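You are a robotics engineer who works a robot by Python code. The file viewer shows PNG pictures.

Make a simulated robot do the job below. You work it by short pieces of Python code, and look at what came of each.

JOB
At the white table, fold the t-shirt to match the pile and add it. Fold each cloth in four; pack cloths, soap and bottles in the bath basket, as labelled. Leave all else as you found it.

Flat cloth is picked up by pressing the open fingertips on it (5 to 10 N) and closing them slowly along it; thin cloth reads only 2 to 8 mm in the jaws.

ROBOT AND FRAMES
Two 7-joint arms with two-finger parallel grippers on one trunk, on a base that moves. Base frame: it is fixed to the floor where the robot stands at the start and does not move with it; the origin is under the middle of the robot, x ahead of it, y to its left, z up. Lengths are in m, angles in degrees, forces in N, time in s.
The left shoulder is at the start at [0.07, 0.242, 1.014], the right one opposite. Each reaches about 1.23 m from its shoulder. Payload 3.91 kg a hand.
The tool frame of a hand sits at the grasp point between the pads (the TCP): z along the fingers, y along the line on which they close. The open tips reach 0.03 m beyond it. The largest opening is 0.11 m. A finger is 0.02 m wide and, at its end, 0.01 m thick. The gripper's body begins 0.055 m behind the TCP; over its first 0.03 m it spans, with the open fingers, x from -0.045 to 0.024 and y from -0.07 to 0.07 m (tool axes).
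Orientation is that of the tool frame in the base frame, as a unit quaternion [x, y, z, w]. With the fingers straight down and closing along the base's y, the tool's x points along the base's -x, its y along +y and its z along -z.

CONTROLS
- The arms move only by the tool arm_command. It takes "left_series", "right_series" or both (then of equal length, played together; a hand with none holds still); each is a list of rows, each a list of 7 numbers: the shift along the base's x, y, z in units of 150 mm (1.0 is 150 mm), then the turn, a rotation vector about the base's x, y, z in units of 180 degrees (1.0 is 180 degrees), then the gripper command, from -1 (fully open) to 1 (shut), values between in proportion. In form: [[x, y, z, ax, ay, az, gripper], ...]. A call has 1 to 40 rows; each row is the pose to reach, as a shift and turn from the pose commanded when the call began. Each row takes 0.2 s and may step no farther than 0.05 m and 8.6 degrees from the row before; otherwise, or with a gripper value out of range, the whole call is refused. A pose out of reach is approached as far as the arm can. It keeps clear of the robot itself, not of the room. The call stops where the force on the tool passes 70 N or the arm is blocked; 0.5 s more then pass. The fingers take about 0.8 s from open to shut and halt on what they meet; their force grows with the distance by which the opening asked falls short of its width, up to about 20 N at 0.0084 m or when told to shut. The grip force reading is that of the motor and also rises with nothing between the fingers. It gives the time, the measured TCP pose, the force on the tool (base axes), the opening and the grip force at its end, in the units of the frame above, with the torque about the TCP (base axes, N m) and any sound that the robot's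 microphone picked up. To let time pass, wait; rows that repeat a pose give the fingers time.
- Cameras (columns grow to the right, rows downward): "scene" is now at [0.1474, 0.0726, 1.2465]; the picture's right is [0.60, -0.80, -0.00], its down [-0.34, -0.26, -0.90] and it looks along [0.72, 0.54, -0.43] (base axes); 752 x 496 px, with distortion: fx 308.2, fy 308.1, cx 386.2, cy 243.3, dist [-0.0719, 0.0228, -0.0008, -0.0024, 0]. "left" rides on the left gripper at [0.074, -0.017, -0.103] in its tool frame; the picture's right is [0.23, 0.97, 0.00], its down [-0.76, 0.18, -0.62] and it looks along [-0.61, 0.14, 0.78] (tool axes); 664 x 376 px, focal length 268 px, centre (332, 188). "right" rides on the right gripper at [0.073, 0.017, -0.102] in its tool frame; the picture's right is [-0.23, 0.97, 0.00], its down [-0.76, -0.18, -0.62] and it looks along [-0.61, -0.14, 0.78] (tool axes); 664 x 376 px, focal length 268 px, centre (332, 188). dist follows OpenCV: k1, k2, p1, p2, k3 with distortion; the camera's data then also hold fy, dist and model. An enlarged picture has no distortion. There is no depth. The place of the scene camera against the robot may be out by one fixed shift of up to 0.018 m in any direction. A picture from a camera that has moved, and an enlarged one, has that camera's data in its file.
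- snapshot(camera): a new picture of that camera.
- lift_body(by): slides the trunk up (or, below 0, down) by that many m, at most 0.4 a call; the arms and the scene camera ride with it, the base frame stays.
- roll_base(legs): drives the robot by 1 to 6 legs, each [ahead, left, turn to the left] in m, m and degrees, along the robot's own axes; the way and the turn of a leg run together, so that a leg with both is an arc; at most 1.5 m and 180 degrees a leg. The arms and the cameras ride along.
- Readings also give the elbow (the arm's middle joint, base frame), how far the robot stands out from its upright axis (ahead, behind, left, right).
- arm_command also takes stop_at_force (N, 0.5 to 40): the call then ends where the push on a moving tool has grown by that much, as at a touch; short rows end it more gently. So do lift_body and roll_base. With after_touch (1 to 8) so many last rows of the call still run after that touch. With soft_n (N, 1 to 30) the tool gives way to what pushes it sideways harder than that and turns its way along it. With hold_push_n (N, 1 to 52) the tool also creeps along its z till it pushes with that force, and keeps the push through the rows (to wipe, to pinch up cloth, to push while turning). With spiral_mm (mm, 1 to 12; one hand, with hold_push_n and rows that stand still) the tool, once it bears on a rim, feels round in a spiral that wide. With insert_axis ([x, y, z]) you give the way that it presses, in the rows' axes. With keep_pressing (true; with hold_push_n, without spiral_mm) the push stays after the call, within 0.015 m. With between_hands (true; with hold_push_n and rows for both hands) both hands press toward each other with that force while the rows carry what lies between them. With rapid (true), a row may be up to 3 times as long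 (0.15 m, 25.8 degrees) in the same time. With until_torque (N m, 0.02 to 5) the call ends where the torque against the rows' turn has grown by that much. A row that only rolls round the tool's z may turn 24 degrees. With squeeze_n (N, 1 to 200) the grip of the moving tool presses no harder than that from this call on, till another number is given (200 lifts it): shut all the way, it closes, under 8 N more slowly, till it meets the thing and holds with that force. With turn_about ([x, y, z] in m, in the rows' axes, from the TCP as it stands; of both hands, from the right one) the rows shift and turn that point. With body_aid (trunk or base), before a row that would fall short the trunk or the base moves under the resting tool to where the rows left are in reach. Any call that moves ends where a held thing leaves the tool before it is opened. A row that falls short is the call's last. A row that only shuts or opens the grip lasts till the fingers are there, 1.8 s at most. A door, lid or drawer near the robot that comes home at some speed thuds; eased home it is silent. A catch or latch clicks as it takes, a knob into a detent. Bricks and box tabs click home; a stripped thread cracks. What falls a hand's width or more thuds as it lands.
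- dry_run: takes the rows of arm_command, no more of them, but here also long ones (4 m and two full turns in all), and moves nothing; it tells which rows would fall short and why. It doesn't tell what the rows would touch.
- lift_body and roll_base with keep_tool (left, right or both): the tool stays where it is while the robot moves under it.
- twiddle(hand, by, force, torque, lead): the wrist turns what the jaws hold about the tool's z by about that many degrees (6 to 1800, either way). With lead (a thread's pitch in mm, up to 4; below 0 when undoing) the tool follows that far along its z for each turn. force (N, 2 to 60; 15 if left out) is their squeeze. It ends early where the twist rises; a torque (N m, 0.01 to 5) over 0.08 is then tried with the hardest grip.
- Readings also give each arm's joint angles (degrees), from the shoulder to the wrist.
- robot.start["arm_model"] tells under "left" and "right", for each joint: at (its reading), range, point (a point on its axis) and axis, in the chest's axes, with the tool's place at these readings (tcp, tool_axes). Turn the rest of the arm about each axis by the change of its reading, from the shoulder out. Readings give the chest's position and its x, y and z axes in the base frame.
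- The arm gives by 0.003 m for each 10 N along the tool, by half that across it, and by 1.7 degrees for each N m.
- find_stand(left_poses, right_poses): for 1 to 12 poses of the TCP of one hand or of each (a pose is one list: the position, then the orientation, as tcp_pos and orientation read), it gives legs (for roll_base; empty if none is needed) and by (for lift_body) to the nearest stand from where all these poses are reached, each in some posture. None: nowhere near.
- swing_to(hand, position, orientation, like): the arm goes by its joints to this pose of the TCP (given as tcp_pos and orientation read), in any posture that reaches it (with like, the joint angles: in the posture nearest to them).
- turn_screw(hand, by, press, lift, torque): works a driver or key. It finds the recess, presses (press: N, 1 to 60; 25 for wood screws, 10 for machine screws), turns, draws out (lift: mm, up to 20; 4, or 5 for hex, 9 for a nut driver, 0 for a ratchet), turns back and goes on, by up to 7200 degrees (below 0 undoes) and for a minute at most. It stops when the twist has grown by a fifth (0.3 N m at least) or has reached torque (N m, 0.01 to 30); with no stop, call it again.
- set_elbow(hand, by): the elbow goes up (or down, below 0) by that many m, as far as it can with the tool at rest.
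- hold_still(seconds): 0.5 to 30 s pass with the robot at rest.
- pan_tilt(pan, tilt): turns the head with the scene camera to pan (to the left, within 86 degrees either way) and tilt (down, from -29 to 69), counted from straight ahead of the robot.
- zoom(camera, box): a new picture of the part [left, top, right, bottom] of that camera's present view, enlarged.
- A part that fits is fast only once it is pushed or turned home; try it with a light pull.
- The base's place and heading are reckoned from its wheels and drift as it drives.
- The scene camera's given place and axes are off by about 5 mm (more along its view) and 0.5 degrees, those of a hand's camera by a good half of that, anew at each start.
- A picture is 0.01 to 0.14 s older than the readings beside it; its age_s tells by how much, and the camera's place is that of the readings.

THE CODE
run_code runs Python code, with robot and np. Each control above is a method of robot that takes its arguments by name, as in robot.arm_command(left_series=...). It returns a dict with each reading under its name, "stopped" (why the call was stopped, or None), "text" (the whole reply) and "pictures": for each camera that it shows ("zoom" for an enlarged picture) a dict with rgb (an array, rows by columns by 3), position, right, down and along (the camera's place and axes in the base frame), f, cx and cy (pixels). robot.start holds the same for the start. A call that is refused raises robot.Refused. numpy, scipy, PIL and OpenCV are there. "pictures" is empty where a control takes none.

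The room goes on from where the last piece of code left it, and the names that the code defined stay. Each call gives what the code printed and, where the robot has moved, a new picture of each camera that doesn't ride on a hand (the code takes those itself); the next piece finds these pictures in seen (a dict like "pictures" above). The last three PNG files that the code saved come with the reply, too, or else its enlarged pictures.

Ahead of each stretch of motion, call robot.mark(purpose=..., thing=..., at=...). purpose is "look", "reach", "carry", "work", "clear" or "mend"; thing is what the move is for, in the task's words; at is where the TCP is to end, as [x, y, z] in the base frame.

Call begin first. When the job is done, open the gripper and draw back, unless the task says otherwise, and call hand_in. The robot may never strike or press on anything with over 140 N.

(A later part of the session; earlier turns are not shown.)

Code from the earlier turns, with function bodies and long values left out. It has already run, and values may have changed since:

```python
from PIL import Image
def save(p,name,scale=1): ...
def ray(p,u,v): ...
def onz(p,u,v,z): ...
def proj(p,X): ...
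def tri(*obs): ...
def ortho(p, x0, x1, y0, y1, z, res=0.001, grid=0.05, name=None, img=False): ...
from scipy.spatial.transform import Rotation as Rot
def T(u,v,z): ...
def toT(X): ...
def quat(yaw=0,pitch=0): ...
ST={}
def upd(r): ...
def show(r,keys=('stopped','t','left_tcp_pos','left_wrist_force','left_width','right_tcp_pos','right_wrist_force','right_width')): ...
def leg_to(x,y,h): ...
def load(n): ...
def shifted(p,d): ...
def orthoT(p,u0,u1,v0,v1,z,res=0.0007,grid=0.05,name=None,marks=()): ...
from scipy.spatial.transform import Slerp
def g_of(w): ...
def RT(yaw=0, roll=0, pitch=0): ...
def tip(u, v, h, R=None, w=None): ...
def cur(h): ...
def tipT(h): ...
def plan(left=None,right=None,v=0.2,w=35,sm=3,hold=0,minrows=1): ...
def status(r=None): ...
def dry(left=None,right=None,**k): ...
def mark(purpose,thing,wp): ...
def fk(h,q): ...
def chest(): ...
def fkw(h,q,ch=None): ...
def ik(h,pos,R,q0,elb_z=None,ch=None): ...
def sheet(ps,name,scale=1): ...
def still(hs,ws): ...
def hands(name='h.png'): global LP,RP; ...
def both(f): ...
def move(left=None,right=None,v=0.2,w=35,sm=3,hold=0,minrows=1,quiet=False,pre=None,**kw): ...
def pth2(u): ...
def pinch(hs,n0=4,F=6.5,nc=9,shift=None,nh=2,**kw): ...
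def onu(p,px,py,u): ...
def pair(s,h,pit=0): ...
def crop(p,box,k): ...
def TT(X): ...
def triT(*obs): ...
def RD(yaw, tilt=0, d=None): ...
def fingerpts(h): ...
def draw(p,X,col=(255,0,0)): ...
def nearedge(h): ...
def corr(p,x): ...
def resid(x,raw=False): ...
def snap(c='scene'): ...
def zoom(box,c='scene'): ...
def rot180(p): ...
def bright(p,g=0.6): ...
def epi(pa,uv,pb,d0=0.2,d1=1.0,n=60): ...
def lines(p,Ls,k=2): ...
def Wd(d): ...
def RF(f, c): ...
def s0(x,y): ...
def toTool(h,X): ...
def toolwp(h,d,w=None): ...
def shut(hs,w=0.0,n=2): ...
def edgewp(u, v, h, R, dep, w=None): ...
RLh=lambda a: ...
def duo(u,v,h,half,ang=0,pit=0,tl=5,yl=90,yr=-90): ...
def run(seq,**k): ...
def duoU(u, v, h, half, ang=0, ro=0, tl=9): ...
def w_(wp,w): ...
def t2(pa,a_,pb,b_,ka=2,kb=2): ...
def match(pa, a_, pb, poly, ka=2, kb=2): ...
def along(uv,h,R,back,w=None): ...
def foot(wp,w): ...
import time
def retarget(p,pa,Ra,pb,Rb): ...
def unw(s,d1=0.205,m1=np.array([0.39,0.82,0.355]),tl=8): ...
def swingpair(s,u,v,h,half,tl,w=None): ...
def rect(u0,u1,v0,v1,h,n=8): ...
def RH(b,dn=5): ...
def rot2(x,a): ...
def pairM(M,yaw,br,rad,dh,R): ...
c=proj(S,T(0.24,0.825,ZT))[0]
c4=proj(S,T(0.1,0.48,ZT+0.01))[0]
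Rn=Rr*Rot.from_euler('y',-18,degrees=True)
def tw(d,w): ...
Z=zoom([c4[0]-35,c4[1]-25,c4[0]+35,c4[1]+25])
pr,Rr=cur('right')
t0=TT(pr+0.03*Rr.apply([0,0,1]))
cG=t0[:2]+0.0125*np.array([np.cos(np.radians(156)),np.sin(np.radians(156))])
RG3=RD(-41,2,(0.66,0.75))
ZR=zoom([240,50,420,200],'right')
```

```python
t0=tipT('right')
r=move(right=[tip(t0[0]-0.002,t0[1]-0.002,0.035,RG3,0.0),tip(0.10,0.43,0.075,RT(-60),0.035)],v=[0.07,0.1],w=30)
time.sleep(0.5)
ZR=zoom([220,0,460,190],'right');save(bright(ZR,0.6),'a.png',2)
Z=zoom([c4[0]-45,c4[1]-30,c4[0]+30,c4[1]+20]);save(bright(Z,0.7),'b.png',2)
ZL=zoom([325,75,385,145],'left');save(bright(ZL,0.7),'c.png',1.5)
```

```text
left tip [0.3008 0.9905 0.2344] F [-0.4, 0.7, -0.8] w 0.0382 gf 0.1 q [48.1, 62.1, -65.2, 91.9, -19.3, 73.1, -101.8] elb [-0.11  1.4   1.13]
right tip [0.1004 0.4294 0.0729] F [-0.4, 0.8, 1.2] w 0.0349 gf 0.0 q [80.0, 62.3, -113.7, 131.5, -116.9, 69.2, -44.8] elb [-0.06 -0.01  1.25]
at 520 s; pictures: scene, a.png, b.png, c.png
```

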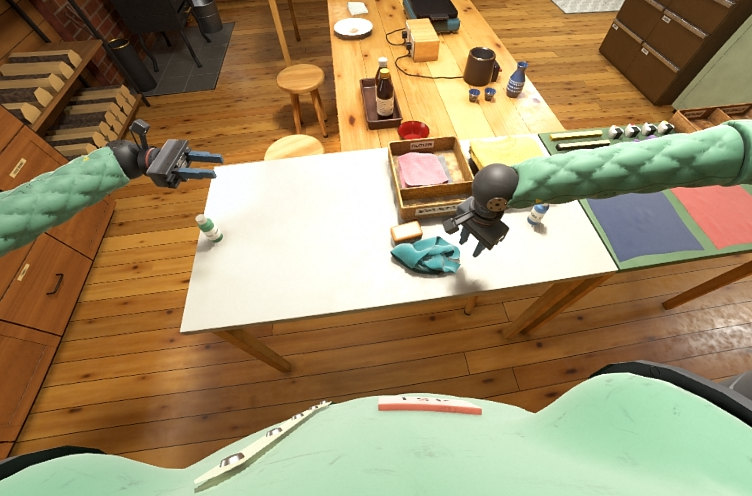

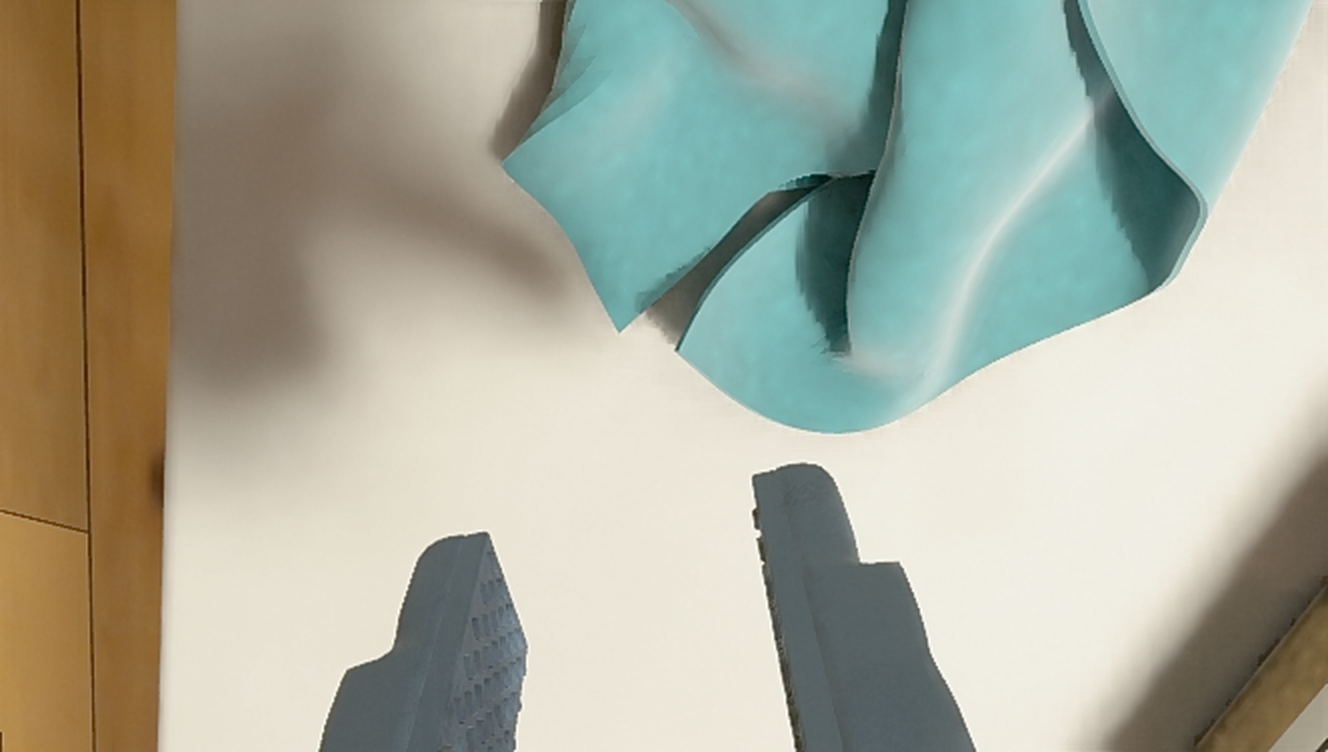

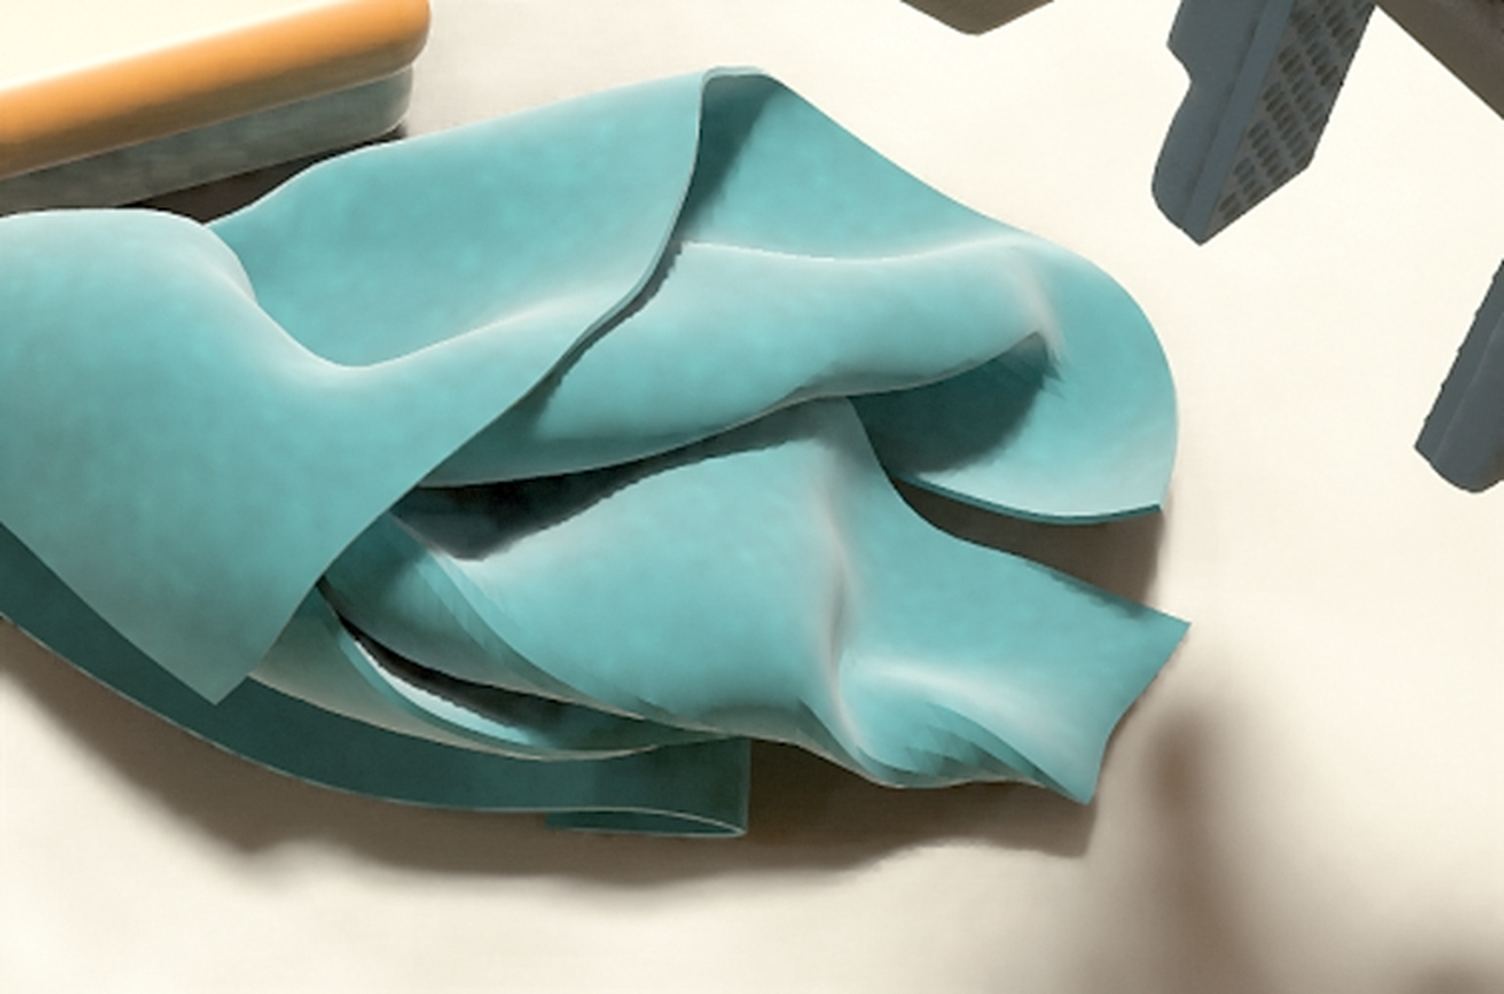

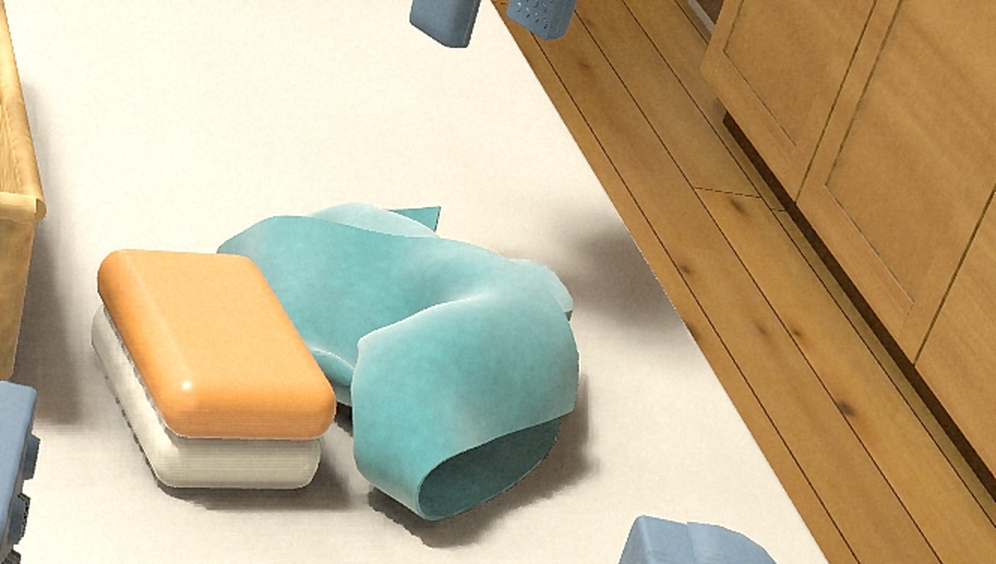

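```python
print('F',triT((ZR,678/2,350/2),(Z,1160/2,508/2),(ZL,440/1.5,207/1.5)),t2(Z,(1160,508),ZL,(440,207),2,1.5))
print('G',t2(ZR,(619,333),Z,(1189,624)))
efS=[(1160,508),(1172,470),(1178,420),(1168,360),(1140,305),(1100,268),(1050,242),(980,215),(900,165),(830,115),(770,75)]
for a in [(705,378),(745,408),(790,427),(835,433),(885,422),(930,400),(990,363),(1070,328)]: print('EF',a,match(ZR,a,Z,efS))
fgS=[(1160,508),(1110,518),(1060,520),(1000,510),(940,492),(895,475)]
for a in [(695,312),(720,275),(750,238),(790,203)]: print('FG',a,match(ZR,a,Z,fgS))
print('cave end',t2(ZR,(850,352),Z,(1040,337)))
roS=[(1040,337),(980,358),(910,385),(840,396),(760,415)]
for a in [(848,300),(858,230),(880,170)]: print('roll front',a,match(ZR,a,Z,roS))
```

```text
F (array([0.103 , 0.4458, 0.0204]), [0.0006, 0.0005, 0.0002]) (array([0.103 , 0.4453, 0.0203]), [0.0, 0.0])
G (array([0.0937, 0.441 , 0.0039]), [0.0003, 0.0003])
EF (705, 378) (array([0.1103, 0.4408, 0.0128]), np.float64(0.0), array([1168.,  484.]))
EF (745, 408) (array([0.1204, 0.4358, 0.0072]), np.float64(0.0), array([1176.,  434.]))
EF (790, 427) (array([ 0.1361,  0.4269, -0.0158]), np.float64(0.0), array([1176.,  411.]))
EF (835, 433) (array([0.135 , 0.4403, 0.0198]), np.float64(0.0), array([1133.,  298.]))
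EF (885, 422) (array([0.1447, 0.4432, 0.0144]), np.float64(0.0001), array([1086.,  261.]))
EF (930, 400) (array([0.1529, 0.4479, 0.0093]), np.float64(0.0001), array([1030.,  234.]))
EF (990, 363) (array([0.1601, 0.4574, 0.0097]), np.float64(0.0001), array([951., 197.]))
EF (1070, 328) (array([0.17  , 0.4675, 0.0113]), np.float64(0.0001), array([864., 139.]))
FG (695, 312) (array([0.1041, 0.4525, 0.0173]), np.float64(0.0001), array([1100.,  518.]))
FG (720, 275) (array([0.1066, 0.4588, 0.0148]), np.float64(0.0001), array([1045.,  517.]))
FG (750, 238) (array([0.1095, 0.4656, 0.0143]), np.float64(0.0001), array([989., 507.]))
FG (790, 203) (array([0.1142, 0.4722, 0.0127]), np.float64(0.0001), array([930., 488.]))
cave end (array([0.1324, 0.4536, 0.0173]), [0.0003, 0.0003])
roll front (848, 300) (array([0.1265, 0.4633, 0.0245]), np.float64(0.0), array([986., 356.]))
roll front (858, 230) (array([0.1235, 0.4737, 0.0253]), np.float64(0.0001), array([917., 382.]))
roll front (880, 170) (array([0.1235, 0.4822, 0.0244]), np.float64(0.0001), array([853., 394.]))
at 520 s; pictures: none, as the robot has not moved
```

```python
def RS(b,dn,roll=0):
    # fingers along bearing b, dipping dn; jaws close in the vertical plane; camera on the fingers' right
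    bb=np.radians(b);d=np.radians(dn)
    f=np.array([np.cos(bb)*np.cos(d),np.sin(bb)*np.cos(d),-np.sin(d)]);x=np.array([np.sin(bb),-np.cos(bb),0])
    return RF(f,np.cross(f,x))*Rot.from_euler('z',roll,degrees=True)
q=np.array(ST['right_joint angles']);pr,Rr=cur('right')
for b,dn in [(75,38),(90,38),(100,38),(110,38),(90,45),(100,45)]:
    R=RS(b,dn);w=tip(0.112,0.462,0.012,R)
    sl=Slerp([0,1],Rot.concatenate([Rr,R]));qq=q.copy()
    for s in np.linspace(0.1,1,10):
        o=ik('right',pr+(w[0]-pr)*s,sl(s),qq);qq=o[0]
    print(b,dn,o,round(np.degrees((R*Rr.inv()).magnitude())))
    dry(right=[along((0.112,0.462),0.012,R,0.05),w],v=0.1,w=38)
```

```text
75 38 (array([  60.,   71., -108.,  120.,  -66.,   13.,   22.]), 0.0, 0.0, array([-0.16, -0.05,  1.19])) 140
23 rows: every row is in reach
90 38 (array([  60.,   69., -105.,  115.,  -54.,   28.,    3.]), 0.0, 0.0, array([-0.14, -0.04,  1.19])) 127
22 rows: every row is in reach
100 38 (array([  60.,   67., -103.,  112.,  -53.,   37.,   -3.]), 0.0, 0.0, array([-0.12, -0.03,  1.18])) 118
21 rows: every row is in reach
110 38 (array([  62.,   65., -103.,  110.,  -53.,   46.,   -8.]), 0.0, 0.0, array([-0.1 , -0.02,  1.18])) 109
19 rows: every row is in reach
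90 45 (array([  63.,   69., -106.,  118.,  -72.,   29.,   21.]), 0.0, 0.0, array([-0.13, -0.04,  1.19])) 125
21 rows: every row is in reach
100 45 (array([  64.,   67., -106.,  115.,  -66.,   36.,   10.]), 0.0, 0.0, array([-0.12, -0.03,  1.19])) 116
20 rows: every row is in reach
at 520 s; pictures: scene
```

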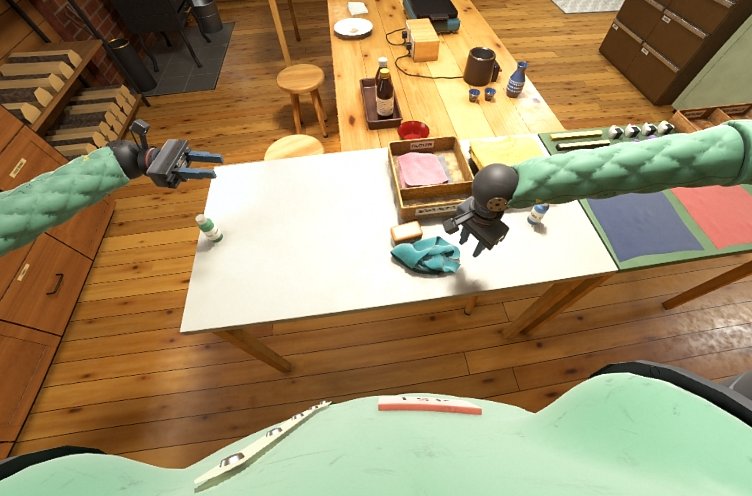

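```python
RF_=RS(86,31);pr,Rr=cur('right');sl=Slerp([0,1],Rot.concatenate([Rr,RF_]))
Rw=[tip(0.105,0.425,0.085,sl(0.4),0.034),tip(0.11,0.42,0.07,sl(0.8),0.034),tip(0.112,0.425,0.045,sl(1),0.034),tip(0.113,0.437,0.029,RF_,0.034)]
for w in Rw:
    pts=[w[0]+w[1].apply(x) for x in [(0.024,0.07,-0.055),(0.024,-0.07,-0.055),(-0.045,0.07,-0.055),(-0.045,-0.07,-0.055),(0.1,0.017,-0.102)]]
    print(np.array([TT(p) for p in pts])[:,2].min(),TT(pts[-1]))
dry(right=Rw,v=0.1,w=38)
mark('mend','raised corner of the teal cloth',tip(0.115,0.47,0.025,RF_))
r=move(right=Rw,v=[0.1,0.1,0.08,0.05],w=38)
time.sleep(0.3)
ZR=zoom([220,20,460,200],'right');save(bright(ZR,0.6),'a.png',2)
Z=zoom([c4[0]-35,c4[1]-30,c4[0]+40,c4[1]+20]);save(bright(Z,0.7),'b.png',1.5)
```

```text
0.1217 [0.1864 0.4618 0.2255]
0.0625 [0.2266 0.3419 0.1596]
0.0288 [0.2033 0.2964 0.0984]
0.0128 [0.2043 0.3084 0.0824]
21 rows: every row is in reach
left tip [0.3007 0.9897 0.2347] F [-0.6, 0.2, -0.8] w 0.0382 gf 0.1 q [48.2, 62.1, -65.2, 91.8, -19.3, 73.1, -101.8] elb [-0.11  1.4   1.13]
right tip [0.1128 0.4369 0.0286] F [1.4, 4.1, 2.5] w 0.0349 gf 0.0 q [57.3, 73.0, -102.4, 114.9, -35.2, 28.2, -14.8] elb [-0.18 -0.05  1.2 ]
at 525 s; pictures: scene, a.png, b.png
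```

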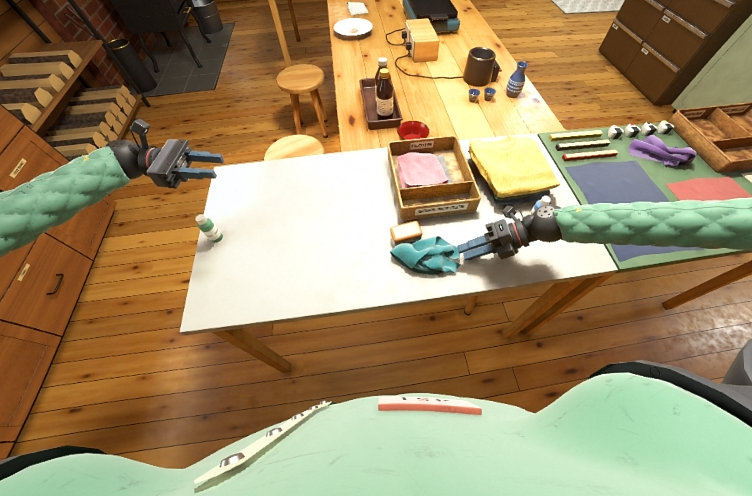

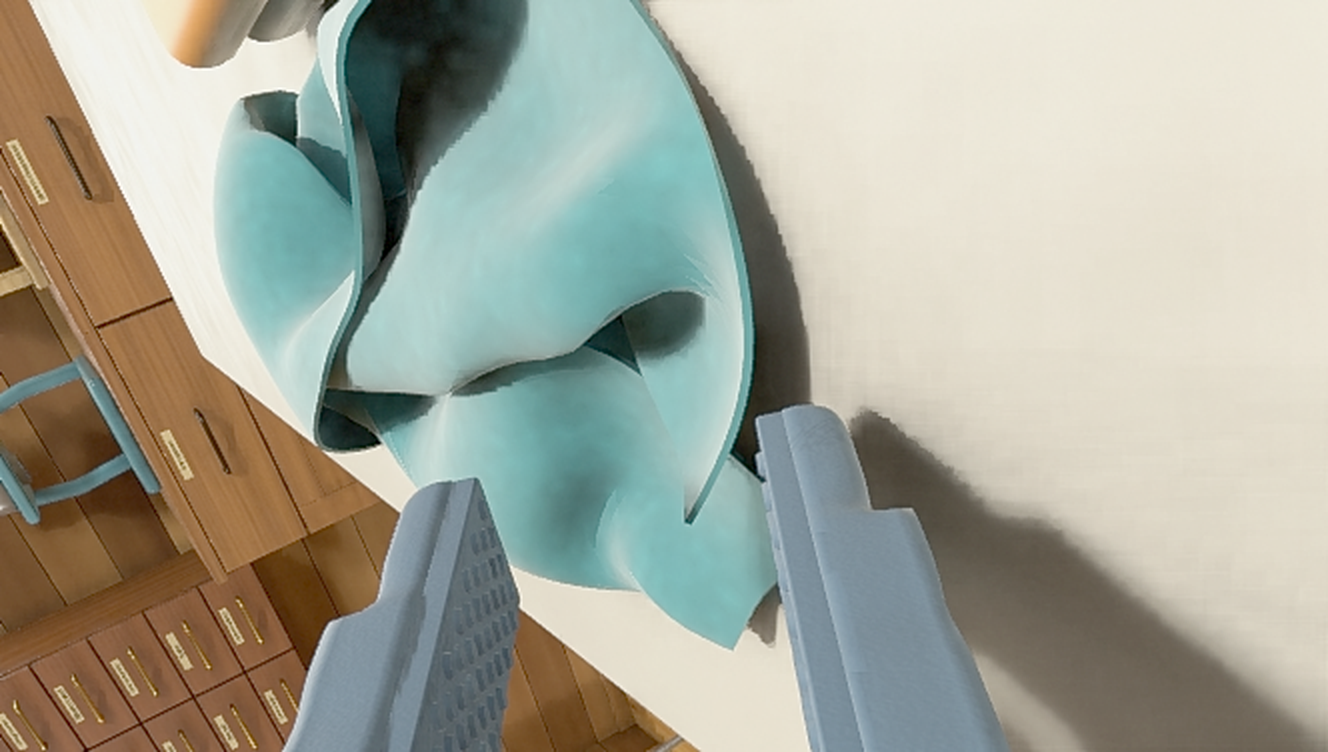

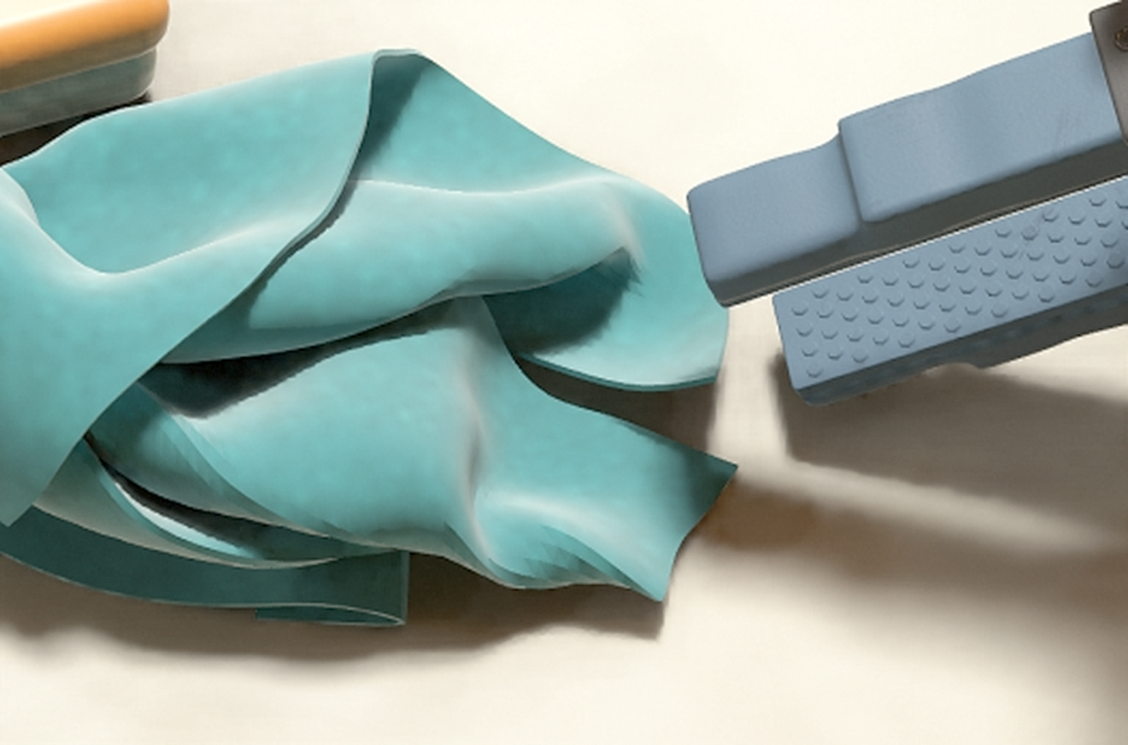

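```python
import inspect
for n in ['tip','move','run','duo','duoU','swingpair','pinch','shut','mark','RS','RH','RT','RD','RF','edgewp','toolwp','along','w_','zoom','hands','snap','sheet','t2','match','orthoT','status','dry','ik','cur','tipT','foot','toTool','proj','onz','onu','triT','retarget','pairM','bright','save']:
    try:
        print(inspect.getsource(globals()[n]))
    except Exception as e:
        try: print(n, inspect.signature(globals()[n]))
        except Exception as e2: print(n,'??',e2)
```

```text
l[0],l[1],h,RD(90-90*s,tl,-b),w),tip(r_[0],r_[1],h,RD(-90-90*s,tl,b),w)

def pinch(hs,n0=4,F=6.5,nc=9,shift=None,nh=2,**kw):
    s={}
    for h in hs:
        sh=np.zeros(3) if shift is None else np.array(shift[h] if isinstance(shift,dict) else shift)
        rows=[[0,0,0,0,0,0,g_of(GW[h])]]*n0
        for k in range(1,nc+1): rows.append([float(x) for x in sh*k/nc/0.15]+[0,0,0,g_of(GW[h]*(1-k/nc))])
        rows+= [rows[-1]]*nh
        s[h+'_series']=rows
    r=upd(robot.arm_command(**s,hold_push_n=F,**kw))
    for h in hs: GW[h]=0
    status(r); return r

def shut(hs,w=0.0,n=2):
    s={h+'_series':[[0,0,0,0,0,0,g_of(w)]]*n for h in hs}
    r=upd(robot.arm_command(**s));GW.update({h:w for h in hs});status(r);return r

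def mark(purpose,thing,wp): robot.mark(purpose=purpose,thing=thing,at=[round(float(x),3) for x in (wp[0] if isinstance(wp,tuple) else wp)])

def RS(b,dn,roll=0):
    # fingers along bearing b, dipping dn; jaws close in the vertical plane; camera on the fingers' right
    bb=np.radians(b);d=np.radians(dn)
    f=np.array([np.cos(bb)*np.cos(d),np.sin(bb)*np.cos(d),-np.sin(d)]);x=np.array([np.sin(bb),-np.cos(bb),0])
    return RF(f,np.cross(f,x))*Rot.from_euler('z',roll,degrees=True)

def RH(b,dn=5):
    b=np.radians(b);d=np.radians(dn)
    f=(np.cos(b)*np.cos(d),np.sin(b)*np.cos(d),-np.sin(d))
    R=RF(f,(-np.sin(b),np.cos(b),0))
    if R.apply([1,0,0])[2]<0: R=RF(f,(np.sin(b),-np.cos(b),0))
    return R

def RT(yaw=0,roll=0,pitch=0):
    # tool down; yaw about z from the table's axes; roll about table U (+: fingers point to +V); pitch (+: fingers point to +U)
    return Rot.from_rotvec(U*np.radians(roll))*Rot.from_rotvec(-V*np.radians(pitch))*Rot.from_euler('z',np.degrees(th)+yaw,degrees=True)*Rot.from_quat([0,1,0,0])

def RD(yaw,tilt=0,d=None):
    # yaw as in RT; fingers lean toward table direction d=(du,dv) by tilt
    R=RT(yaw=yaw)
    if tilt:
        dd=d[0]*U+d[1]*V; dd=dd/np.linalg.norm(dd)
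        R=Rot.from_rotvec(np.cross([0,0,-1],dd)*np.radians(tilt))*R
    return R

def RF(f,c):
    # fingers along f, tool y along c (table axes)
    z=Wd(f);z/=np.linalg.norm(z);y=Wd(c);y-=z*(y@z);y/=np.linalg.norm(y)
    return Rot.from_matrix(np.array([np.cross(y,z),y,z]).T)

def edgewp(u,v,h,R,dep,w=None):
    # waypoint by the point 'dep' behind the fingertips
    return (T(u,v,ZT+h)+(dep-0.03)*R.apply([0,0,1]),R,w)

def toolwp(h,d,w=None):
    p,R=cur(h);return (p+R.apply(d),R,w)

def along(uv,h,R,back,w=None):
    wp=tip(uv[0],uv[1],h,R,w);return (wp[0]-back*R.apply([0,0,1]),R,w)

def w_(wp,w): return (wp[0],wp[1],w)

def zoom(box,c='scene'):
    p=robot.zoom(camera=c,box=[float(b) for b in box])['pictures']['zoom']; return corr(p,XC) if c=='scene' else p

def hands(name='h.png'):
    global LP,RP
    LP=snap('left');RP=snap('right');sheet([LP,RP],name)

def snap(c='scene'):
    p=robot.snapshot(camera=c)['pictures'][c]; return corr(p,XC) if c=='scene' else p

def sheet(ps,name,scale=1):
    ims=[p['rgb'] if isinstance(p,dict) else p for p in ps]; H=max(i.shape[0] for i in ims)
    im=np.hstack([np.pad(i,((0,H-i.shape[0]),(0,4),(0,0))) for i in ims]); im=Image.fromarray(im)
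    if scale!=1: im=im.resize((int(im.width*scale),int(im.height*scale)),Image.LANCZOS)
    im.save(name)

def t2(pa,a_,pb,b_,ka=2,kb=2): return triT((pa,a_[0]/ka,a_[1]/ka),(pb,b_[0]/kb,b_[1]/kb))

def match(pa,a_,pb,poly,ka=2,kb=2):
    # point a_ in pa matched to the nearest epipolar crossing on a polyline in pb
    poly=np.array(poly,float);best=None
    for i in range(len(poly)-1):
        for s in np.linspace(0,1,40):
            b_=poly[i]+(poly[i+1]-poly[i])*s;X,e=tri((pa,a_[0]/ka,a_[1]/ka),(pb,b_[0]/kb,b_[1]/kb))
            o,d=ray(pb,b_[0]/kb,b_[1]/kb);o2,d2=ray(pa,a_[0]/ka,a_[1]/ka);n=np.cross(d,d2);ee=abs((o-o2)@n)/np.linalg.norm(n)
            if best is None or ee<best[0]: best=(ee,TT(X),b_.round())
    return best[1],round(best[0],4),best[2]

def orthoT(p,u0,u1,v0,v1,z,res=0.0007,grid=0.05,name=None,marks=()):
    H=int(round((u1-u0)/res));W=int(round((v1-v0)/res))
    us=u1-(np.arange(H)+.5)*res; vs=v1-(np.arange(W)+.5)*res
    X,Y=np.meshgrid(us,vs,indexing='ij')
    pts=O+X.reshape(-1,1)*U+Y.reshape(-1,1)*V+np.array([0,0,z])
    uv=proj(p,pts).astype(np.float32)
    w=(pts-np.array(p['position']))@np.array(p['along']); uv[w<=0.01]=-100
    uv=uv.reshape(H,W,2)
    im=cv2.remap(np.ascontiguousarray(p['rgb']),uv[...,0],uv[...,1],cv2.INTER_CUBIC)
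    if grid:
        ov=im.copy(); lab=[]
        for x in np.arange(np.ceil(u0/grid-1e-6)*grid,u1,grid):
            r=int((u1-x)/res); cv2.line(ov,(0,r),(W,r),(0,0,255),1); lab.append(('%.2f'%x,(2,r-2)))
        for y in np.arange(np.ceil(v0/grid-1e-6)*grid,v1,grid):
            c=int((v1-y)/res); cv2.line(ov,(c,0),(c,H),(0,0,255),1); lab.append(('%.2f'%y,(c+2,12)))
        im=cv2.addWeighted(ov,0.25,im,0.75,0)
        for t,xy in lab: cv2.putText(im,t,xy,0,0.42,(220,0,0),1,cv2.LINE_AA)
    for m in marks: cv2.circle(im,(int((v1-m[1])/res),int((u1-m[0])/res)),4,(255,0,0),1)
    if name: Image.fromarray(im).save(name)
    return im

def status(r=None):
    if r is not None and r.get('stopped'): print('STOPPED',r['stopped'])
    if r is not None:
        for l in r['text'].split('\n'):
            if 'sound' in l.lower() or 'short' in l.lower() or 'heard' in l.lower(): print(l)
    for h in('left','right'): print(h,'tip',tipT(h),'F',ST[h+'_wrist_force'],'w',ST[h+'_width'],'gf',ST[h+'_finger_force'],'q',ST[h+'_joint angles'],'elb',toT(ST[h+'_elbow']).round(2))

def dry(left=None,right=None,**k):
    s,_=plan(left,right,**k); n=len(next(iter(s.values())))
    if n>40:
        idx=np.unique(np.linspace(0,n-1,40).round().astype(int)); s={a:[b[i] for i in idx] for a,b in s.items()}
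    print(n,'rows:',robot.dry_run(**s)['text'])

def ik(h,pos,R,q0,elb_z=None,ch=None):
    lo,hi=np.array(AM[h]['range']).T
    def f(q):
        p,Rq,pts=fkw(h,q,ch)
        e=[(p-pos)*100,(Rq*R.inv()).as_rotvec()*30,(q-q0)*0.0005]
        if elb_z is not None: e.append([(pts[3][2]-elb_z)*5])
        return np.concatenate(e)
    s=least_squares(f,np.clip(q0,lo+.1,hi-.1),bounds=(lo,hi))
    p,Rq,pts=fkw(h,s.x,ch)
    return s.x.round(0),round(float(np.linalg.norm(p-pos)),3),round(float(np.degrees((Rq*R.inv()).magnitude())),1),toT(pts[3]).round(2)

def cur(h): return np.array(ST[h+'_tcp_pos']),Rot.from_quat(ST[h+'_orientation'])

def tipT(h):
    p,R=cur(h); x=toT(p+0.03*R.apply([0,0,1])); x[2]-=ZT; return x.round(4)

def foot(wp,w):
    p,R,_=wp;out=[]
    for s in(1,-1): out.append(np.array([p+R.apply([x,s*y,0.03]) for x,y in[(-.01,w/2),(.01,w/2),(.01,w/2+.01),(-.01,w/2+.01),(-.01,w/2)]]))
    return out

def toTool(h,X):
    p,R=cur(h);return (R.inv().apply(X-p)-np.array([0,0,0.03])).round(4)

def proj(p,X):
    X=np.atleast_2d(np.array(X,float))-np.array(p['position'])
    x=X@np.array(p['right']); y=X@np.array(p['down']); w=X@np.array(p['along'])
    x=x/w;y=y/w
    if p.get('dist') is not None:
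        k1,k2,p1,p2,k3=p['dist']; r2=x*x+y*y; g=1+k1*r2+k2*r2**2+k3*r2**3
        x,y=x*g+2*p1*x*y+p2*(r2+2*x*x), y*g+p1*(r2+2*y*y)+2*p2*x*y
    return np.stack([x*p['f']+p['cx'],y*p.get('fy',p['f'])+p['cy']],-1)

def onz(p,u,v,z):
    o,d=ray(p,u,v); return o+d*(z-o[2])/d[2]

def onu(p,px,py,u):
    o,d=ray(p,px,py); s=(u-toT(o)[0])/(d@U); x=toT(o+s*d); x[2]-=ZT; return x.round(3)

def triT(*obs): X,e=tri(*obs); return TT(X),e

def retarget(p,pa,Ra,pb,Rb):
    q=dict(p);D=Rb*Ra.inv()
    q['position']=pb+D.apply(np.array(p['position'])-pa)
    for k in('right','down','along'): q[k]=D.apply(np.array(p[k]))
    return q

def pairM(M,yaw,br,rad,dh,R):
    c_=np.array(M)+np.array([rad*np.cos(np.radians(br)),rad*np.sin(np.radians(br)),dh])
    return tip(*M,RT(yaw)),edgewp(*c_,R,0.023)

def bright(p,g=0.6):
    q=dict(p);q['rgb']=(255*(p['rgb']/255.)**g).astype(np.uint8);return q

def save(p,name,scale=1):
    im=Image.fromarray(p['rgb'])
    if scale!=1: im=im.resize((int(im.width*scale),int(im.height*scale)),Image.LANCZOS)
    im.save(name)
at 525 s; pictures: none, as the robot has not moved
```

```python
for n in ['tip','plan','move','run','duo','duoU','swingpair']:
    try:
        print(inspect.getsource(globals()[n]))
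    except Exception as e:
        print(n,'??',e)
status()
hands('h.png')
S=snap('scene'); save(S,'s.png',1.5)
Z=zoom(c4); save(Z,'z.png')
print(c4,c)
```

```text
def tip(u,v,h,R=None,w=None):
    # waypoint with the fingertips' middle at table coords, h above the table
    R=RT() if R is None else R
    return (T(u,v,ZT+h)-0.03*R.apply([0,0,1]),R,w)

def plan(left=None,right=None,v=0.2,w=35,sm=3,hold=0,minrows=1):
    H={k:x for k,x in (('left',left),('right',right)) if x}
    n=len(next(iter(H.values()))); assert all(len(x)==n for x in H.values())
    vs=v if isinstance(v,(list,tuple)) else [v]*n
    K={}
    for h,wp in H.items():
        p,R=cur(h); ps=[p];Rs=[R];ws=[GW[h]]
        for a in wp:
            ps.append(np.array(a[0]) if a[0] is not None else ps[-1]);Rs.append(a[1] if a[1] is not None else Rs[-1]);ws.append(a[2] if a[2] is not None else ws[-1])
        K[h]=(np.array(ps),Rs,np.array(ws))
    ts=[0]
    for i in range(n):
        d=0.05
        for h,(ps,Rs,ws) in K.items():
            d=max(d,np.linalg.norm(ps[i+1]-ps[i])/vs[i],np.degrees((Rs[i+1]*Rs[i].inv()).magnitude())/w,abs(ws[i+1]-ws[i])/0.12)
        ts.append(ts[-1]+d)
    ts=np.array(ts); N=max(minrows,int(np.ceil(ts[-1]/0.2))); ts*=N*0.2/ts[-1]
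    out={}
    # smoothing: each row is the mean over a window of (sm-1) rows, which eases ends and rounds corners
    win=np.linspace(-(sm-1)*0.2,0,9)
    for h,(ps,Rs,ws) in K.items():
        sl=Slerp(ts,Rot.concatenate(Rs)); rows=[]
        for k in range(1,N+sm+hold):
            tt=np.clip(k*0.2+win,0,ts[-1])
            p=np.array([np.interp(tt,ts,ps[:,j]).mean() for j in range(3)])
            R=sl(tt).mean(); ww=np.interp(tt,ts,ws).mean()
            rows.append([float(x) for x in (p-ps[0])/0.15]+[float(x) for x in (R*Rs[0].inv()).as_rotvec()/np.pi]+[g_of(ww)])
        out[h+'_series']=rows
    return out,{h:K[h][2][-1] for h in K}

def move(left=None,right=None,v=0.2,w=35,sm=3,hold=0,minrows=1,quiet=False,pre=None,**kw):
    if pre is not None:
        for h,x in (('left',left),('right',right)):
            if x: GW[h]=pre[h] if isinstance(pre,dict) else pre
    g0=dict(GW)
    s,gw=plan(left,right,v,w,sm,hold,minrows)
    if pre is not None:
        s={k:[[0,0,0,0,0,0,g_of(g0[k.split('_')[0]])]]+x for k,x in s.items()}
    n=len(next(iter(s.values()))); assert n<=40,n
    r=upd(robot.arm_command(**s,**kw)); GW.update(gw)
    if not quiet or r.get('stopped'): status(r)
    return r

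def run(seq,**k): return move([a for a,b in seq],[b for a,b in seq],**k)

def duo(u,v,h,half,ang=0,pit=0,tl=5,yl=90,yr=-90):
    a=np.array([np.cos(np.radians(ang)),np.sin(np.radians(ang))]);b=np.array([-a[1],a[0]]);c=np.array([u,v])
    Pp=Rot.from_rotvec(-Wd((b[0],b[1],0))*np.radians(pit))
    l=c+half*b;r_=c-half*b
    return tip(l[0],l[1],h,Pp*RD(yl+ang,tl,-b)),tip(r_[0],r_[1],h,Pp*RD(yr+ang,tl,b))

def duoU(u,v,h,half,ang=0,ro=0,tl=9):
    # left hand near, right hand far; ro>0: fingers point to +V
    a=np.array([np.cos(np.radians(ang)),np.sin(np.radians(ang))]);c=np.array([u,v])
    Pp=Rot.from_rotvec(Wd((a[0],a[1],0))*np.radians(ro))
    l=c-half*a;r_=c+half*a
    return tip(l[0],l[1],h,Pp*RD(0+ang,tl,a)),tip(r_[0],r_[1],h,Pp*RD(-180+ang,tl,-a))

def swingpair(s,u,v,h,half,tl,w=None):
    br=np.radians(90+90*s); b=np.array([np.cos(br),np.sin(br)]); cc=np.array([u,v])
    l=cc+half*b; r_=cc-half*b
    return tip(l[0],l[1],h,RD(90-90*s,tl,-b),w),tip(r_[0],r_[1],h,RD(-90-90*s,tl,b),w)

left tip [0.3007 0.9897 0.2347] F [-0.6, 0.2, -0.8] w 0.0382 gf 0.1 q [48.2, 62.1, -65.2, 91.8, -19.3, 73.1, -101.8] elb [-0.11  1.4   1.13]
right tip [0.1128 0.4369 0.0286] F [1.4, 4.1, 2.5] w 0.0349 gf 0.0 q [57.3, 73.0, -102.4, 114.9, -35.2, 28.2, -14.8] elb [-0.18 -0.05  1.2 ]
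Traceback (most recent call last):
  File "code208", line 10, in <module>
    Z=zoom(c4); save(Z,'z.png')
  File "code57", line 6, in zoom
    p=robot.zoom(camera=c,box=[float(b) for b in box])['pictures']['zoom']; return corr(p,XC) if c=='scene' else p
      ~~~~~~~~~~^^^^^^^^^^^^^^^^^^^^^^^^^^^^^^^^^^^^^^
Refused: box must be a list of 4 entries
at 525 s; pictures: h.png, s.png
```

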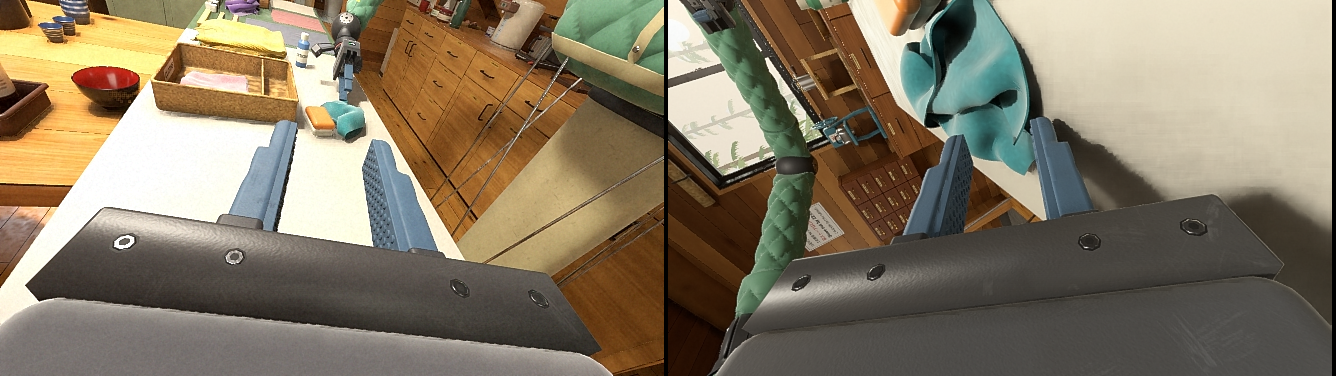

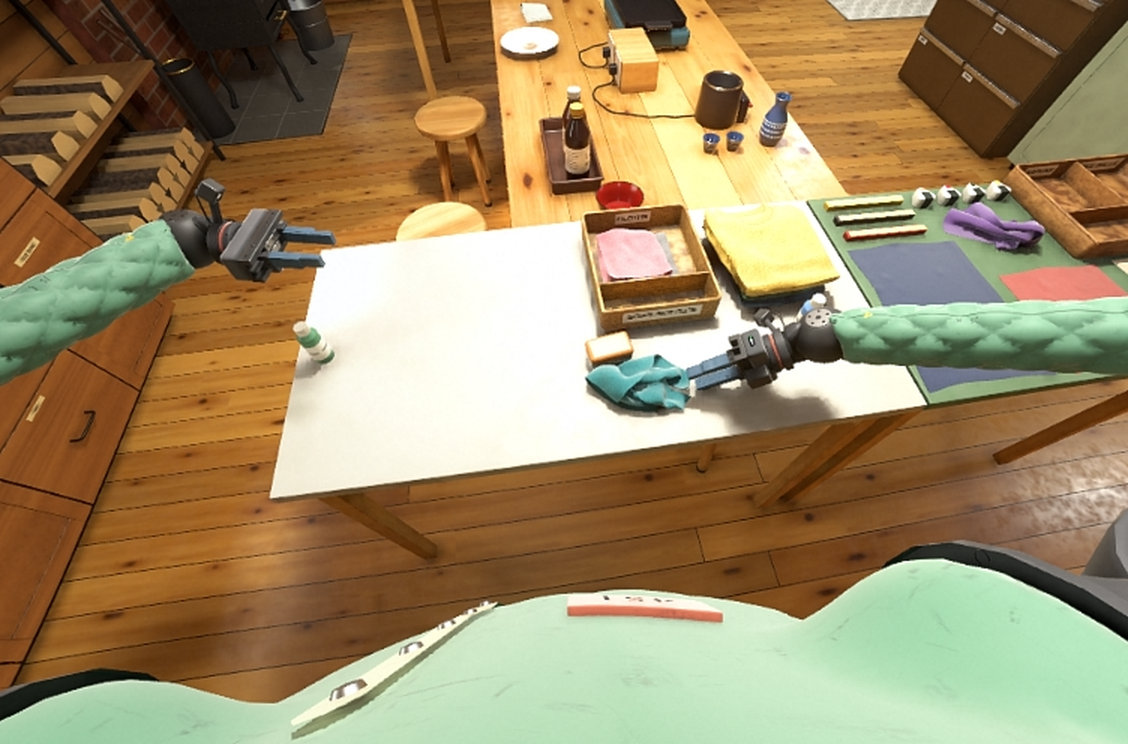

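```python
print(c4,c)
Z=zoom([380,215,500,295]); save(Z,'z.png')
Zr=zoom([230,20,450,210],'right'); save(bright(Zr,0.8),'zr.png')
print(Z['rgb'].shape,Zr['rgb'].shape)
```

```text
[446.21345635 262.86987792] [314.04638328 236.84753176]
(497, 752, 3) (376, 664, 3)
at 525 s; pictures: z.png, zr.png
```

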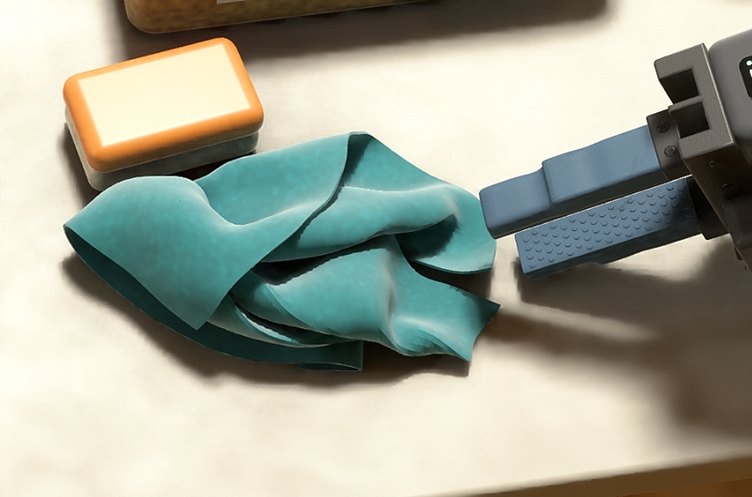

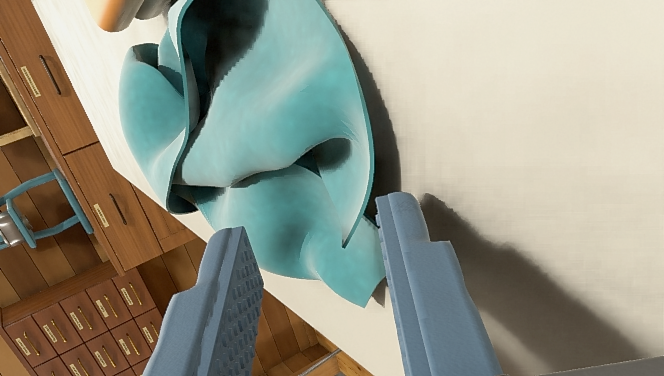

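```python
RF_=RS(86,31)
wps=[tip(0.1131,0.443,0.0250,RF_,0.034),tip(0.1150,0.471,0.0250,RF_,0.034)]
mark('reach','teal cloth',wps[-1])
r=move(right=wps,v=0.04,sm=2)
Z=zoom([380,215,500,295]); save(Z,'z.png')
Zr=zoom([230,20,450,210],'right'); save(bright(Zr,0.8),'zr.png')
```

```text
left tip [0.3005 0.99   0.2347] F [-0.3, 0.0, -0.7] w 0.0382 gf 0.0 q [48.1, 62.1, -65.2, 91.8, -19.3, 73.1, -101.8] elb [-0.11  1.4   1.13]
right tip [0.1145 0.4708 0.025 ] F [1.3, 4.0, 2.9] w 0.0349 gf 0.1 q [57.9, 70.3, -103.5, 116.0, -37.7, 24.3, -11.3] elb [-0.16 -0.04  1.19]
at 527 s; pictures: scene, z.png, zr.png
```

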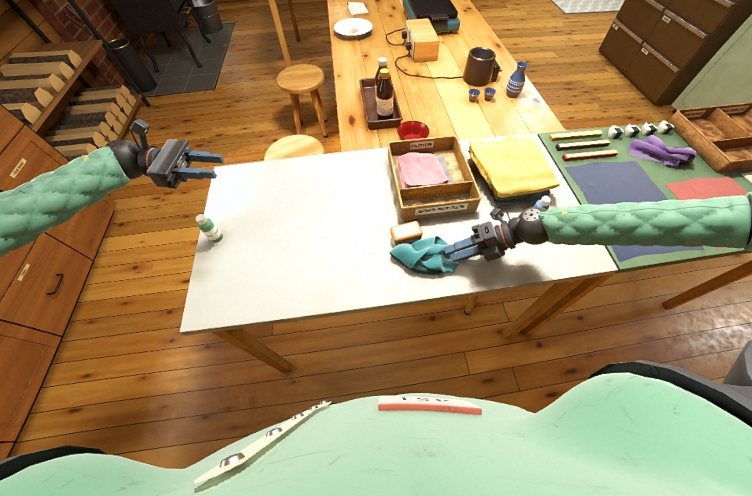

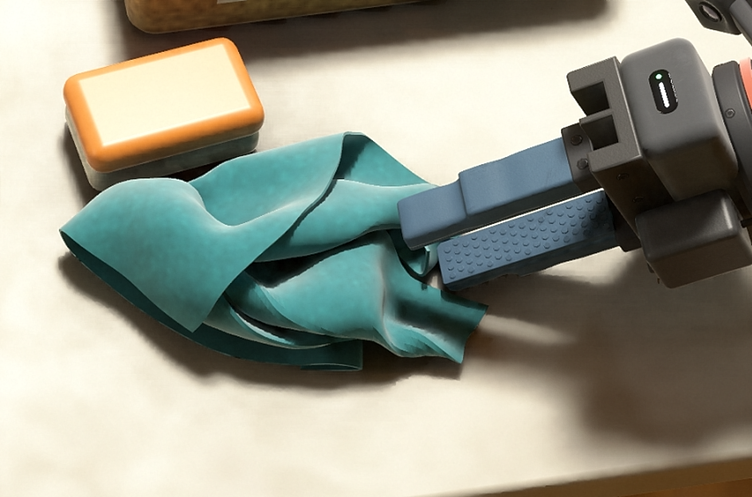

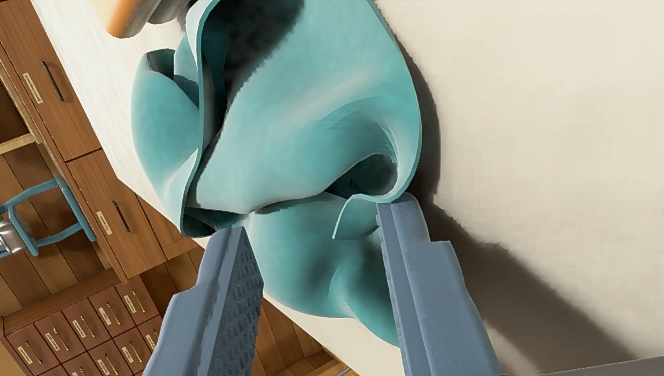

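```python
Z=zoom([425,240,465,270]); save(bright(Z,0.7),'z.png',1.5)
Zr=zoom([300,80,400,160],'right'); save(bright(Zr,0.7),'zr.png',2)
Zl=zoom([290,70,390,150],'left'); save(bright(Zl,0.7),'zl.png',1.5)
```

```text
at 527 s; pictures: z.png, zr.png, zl.png
```

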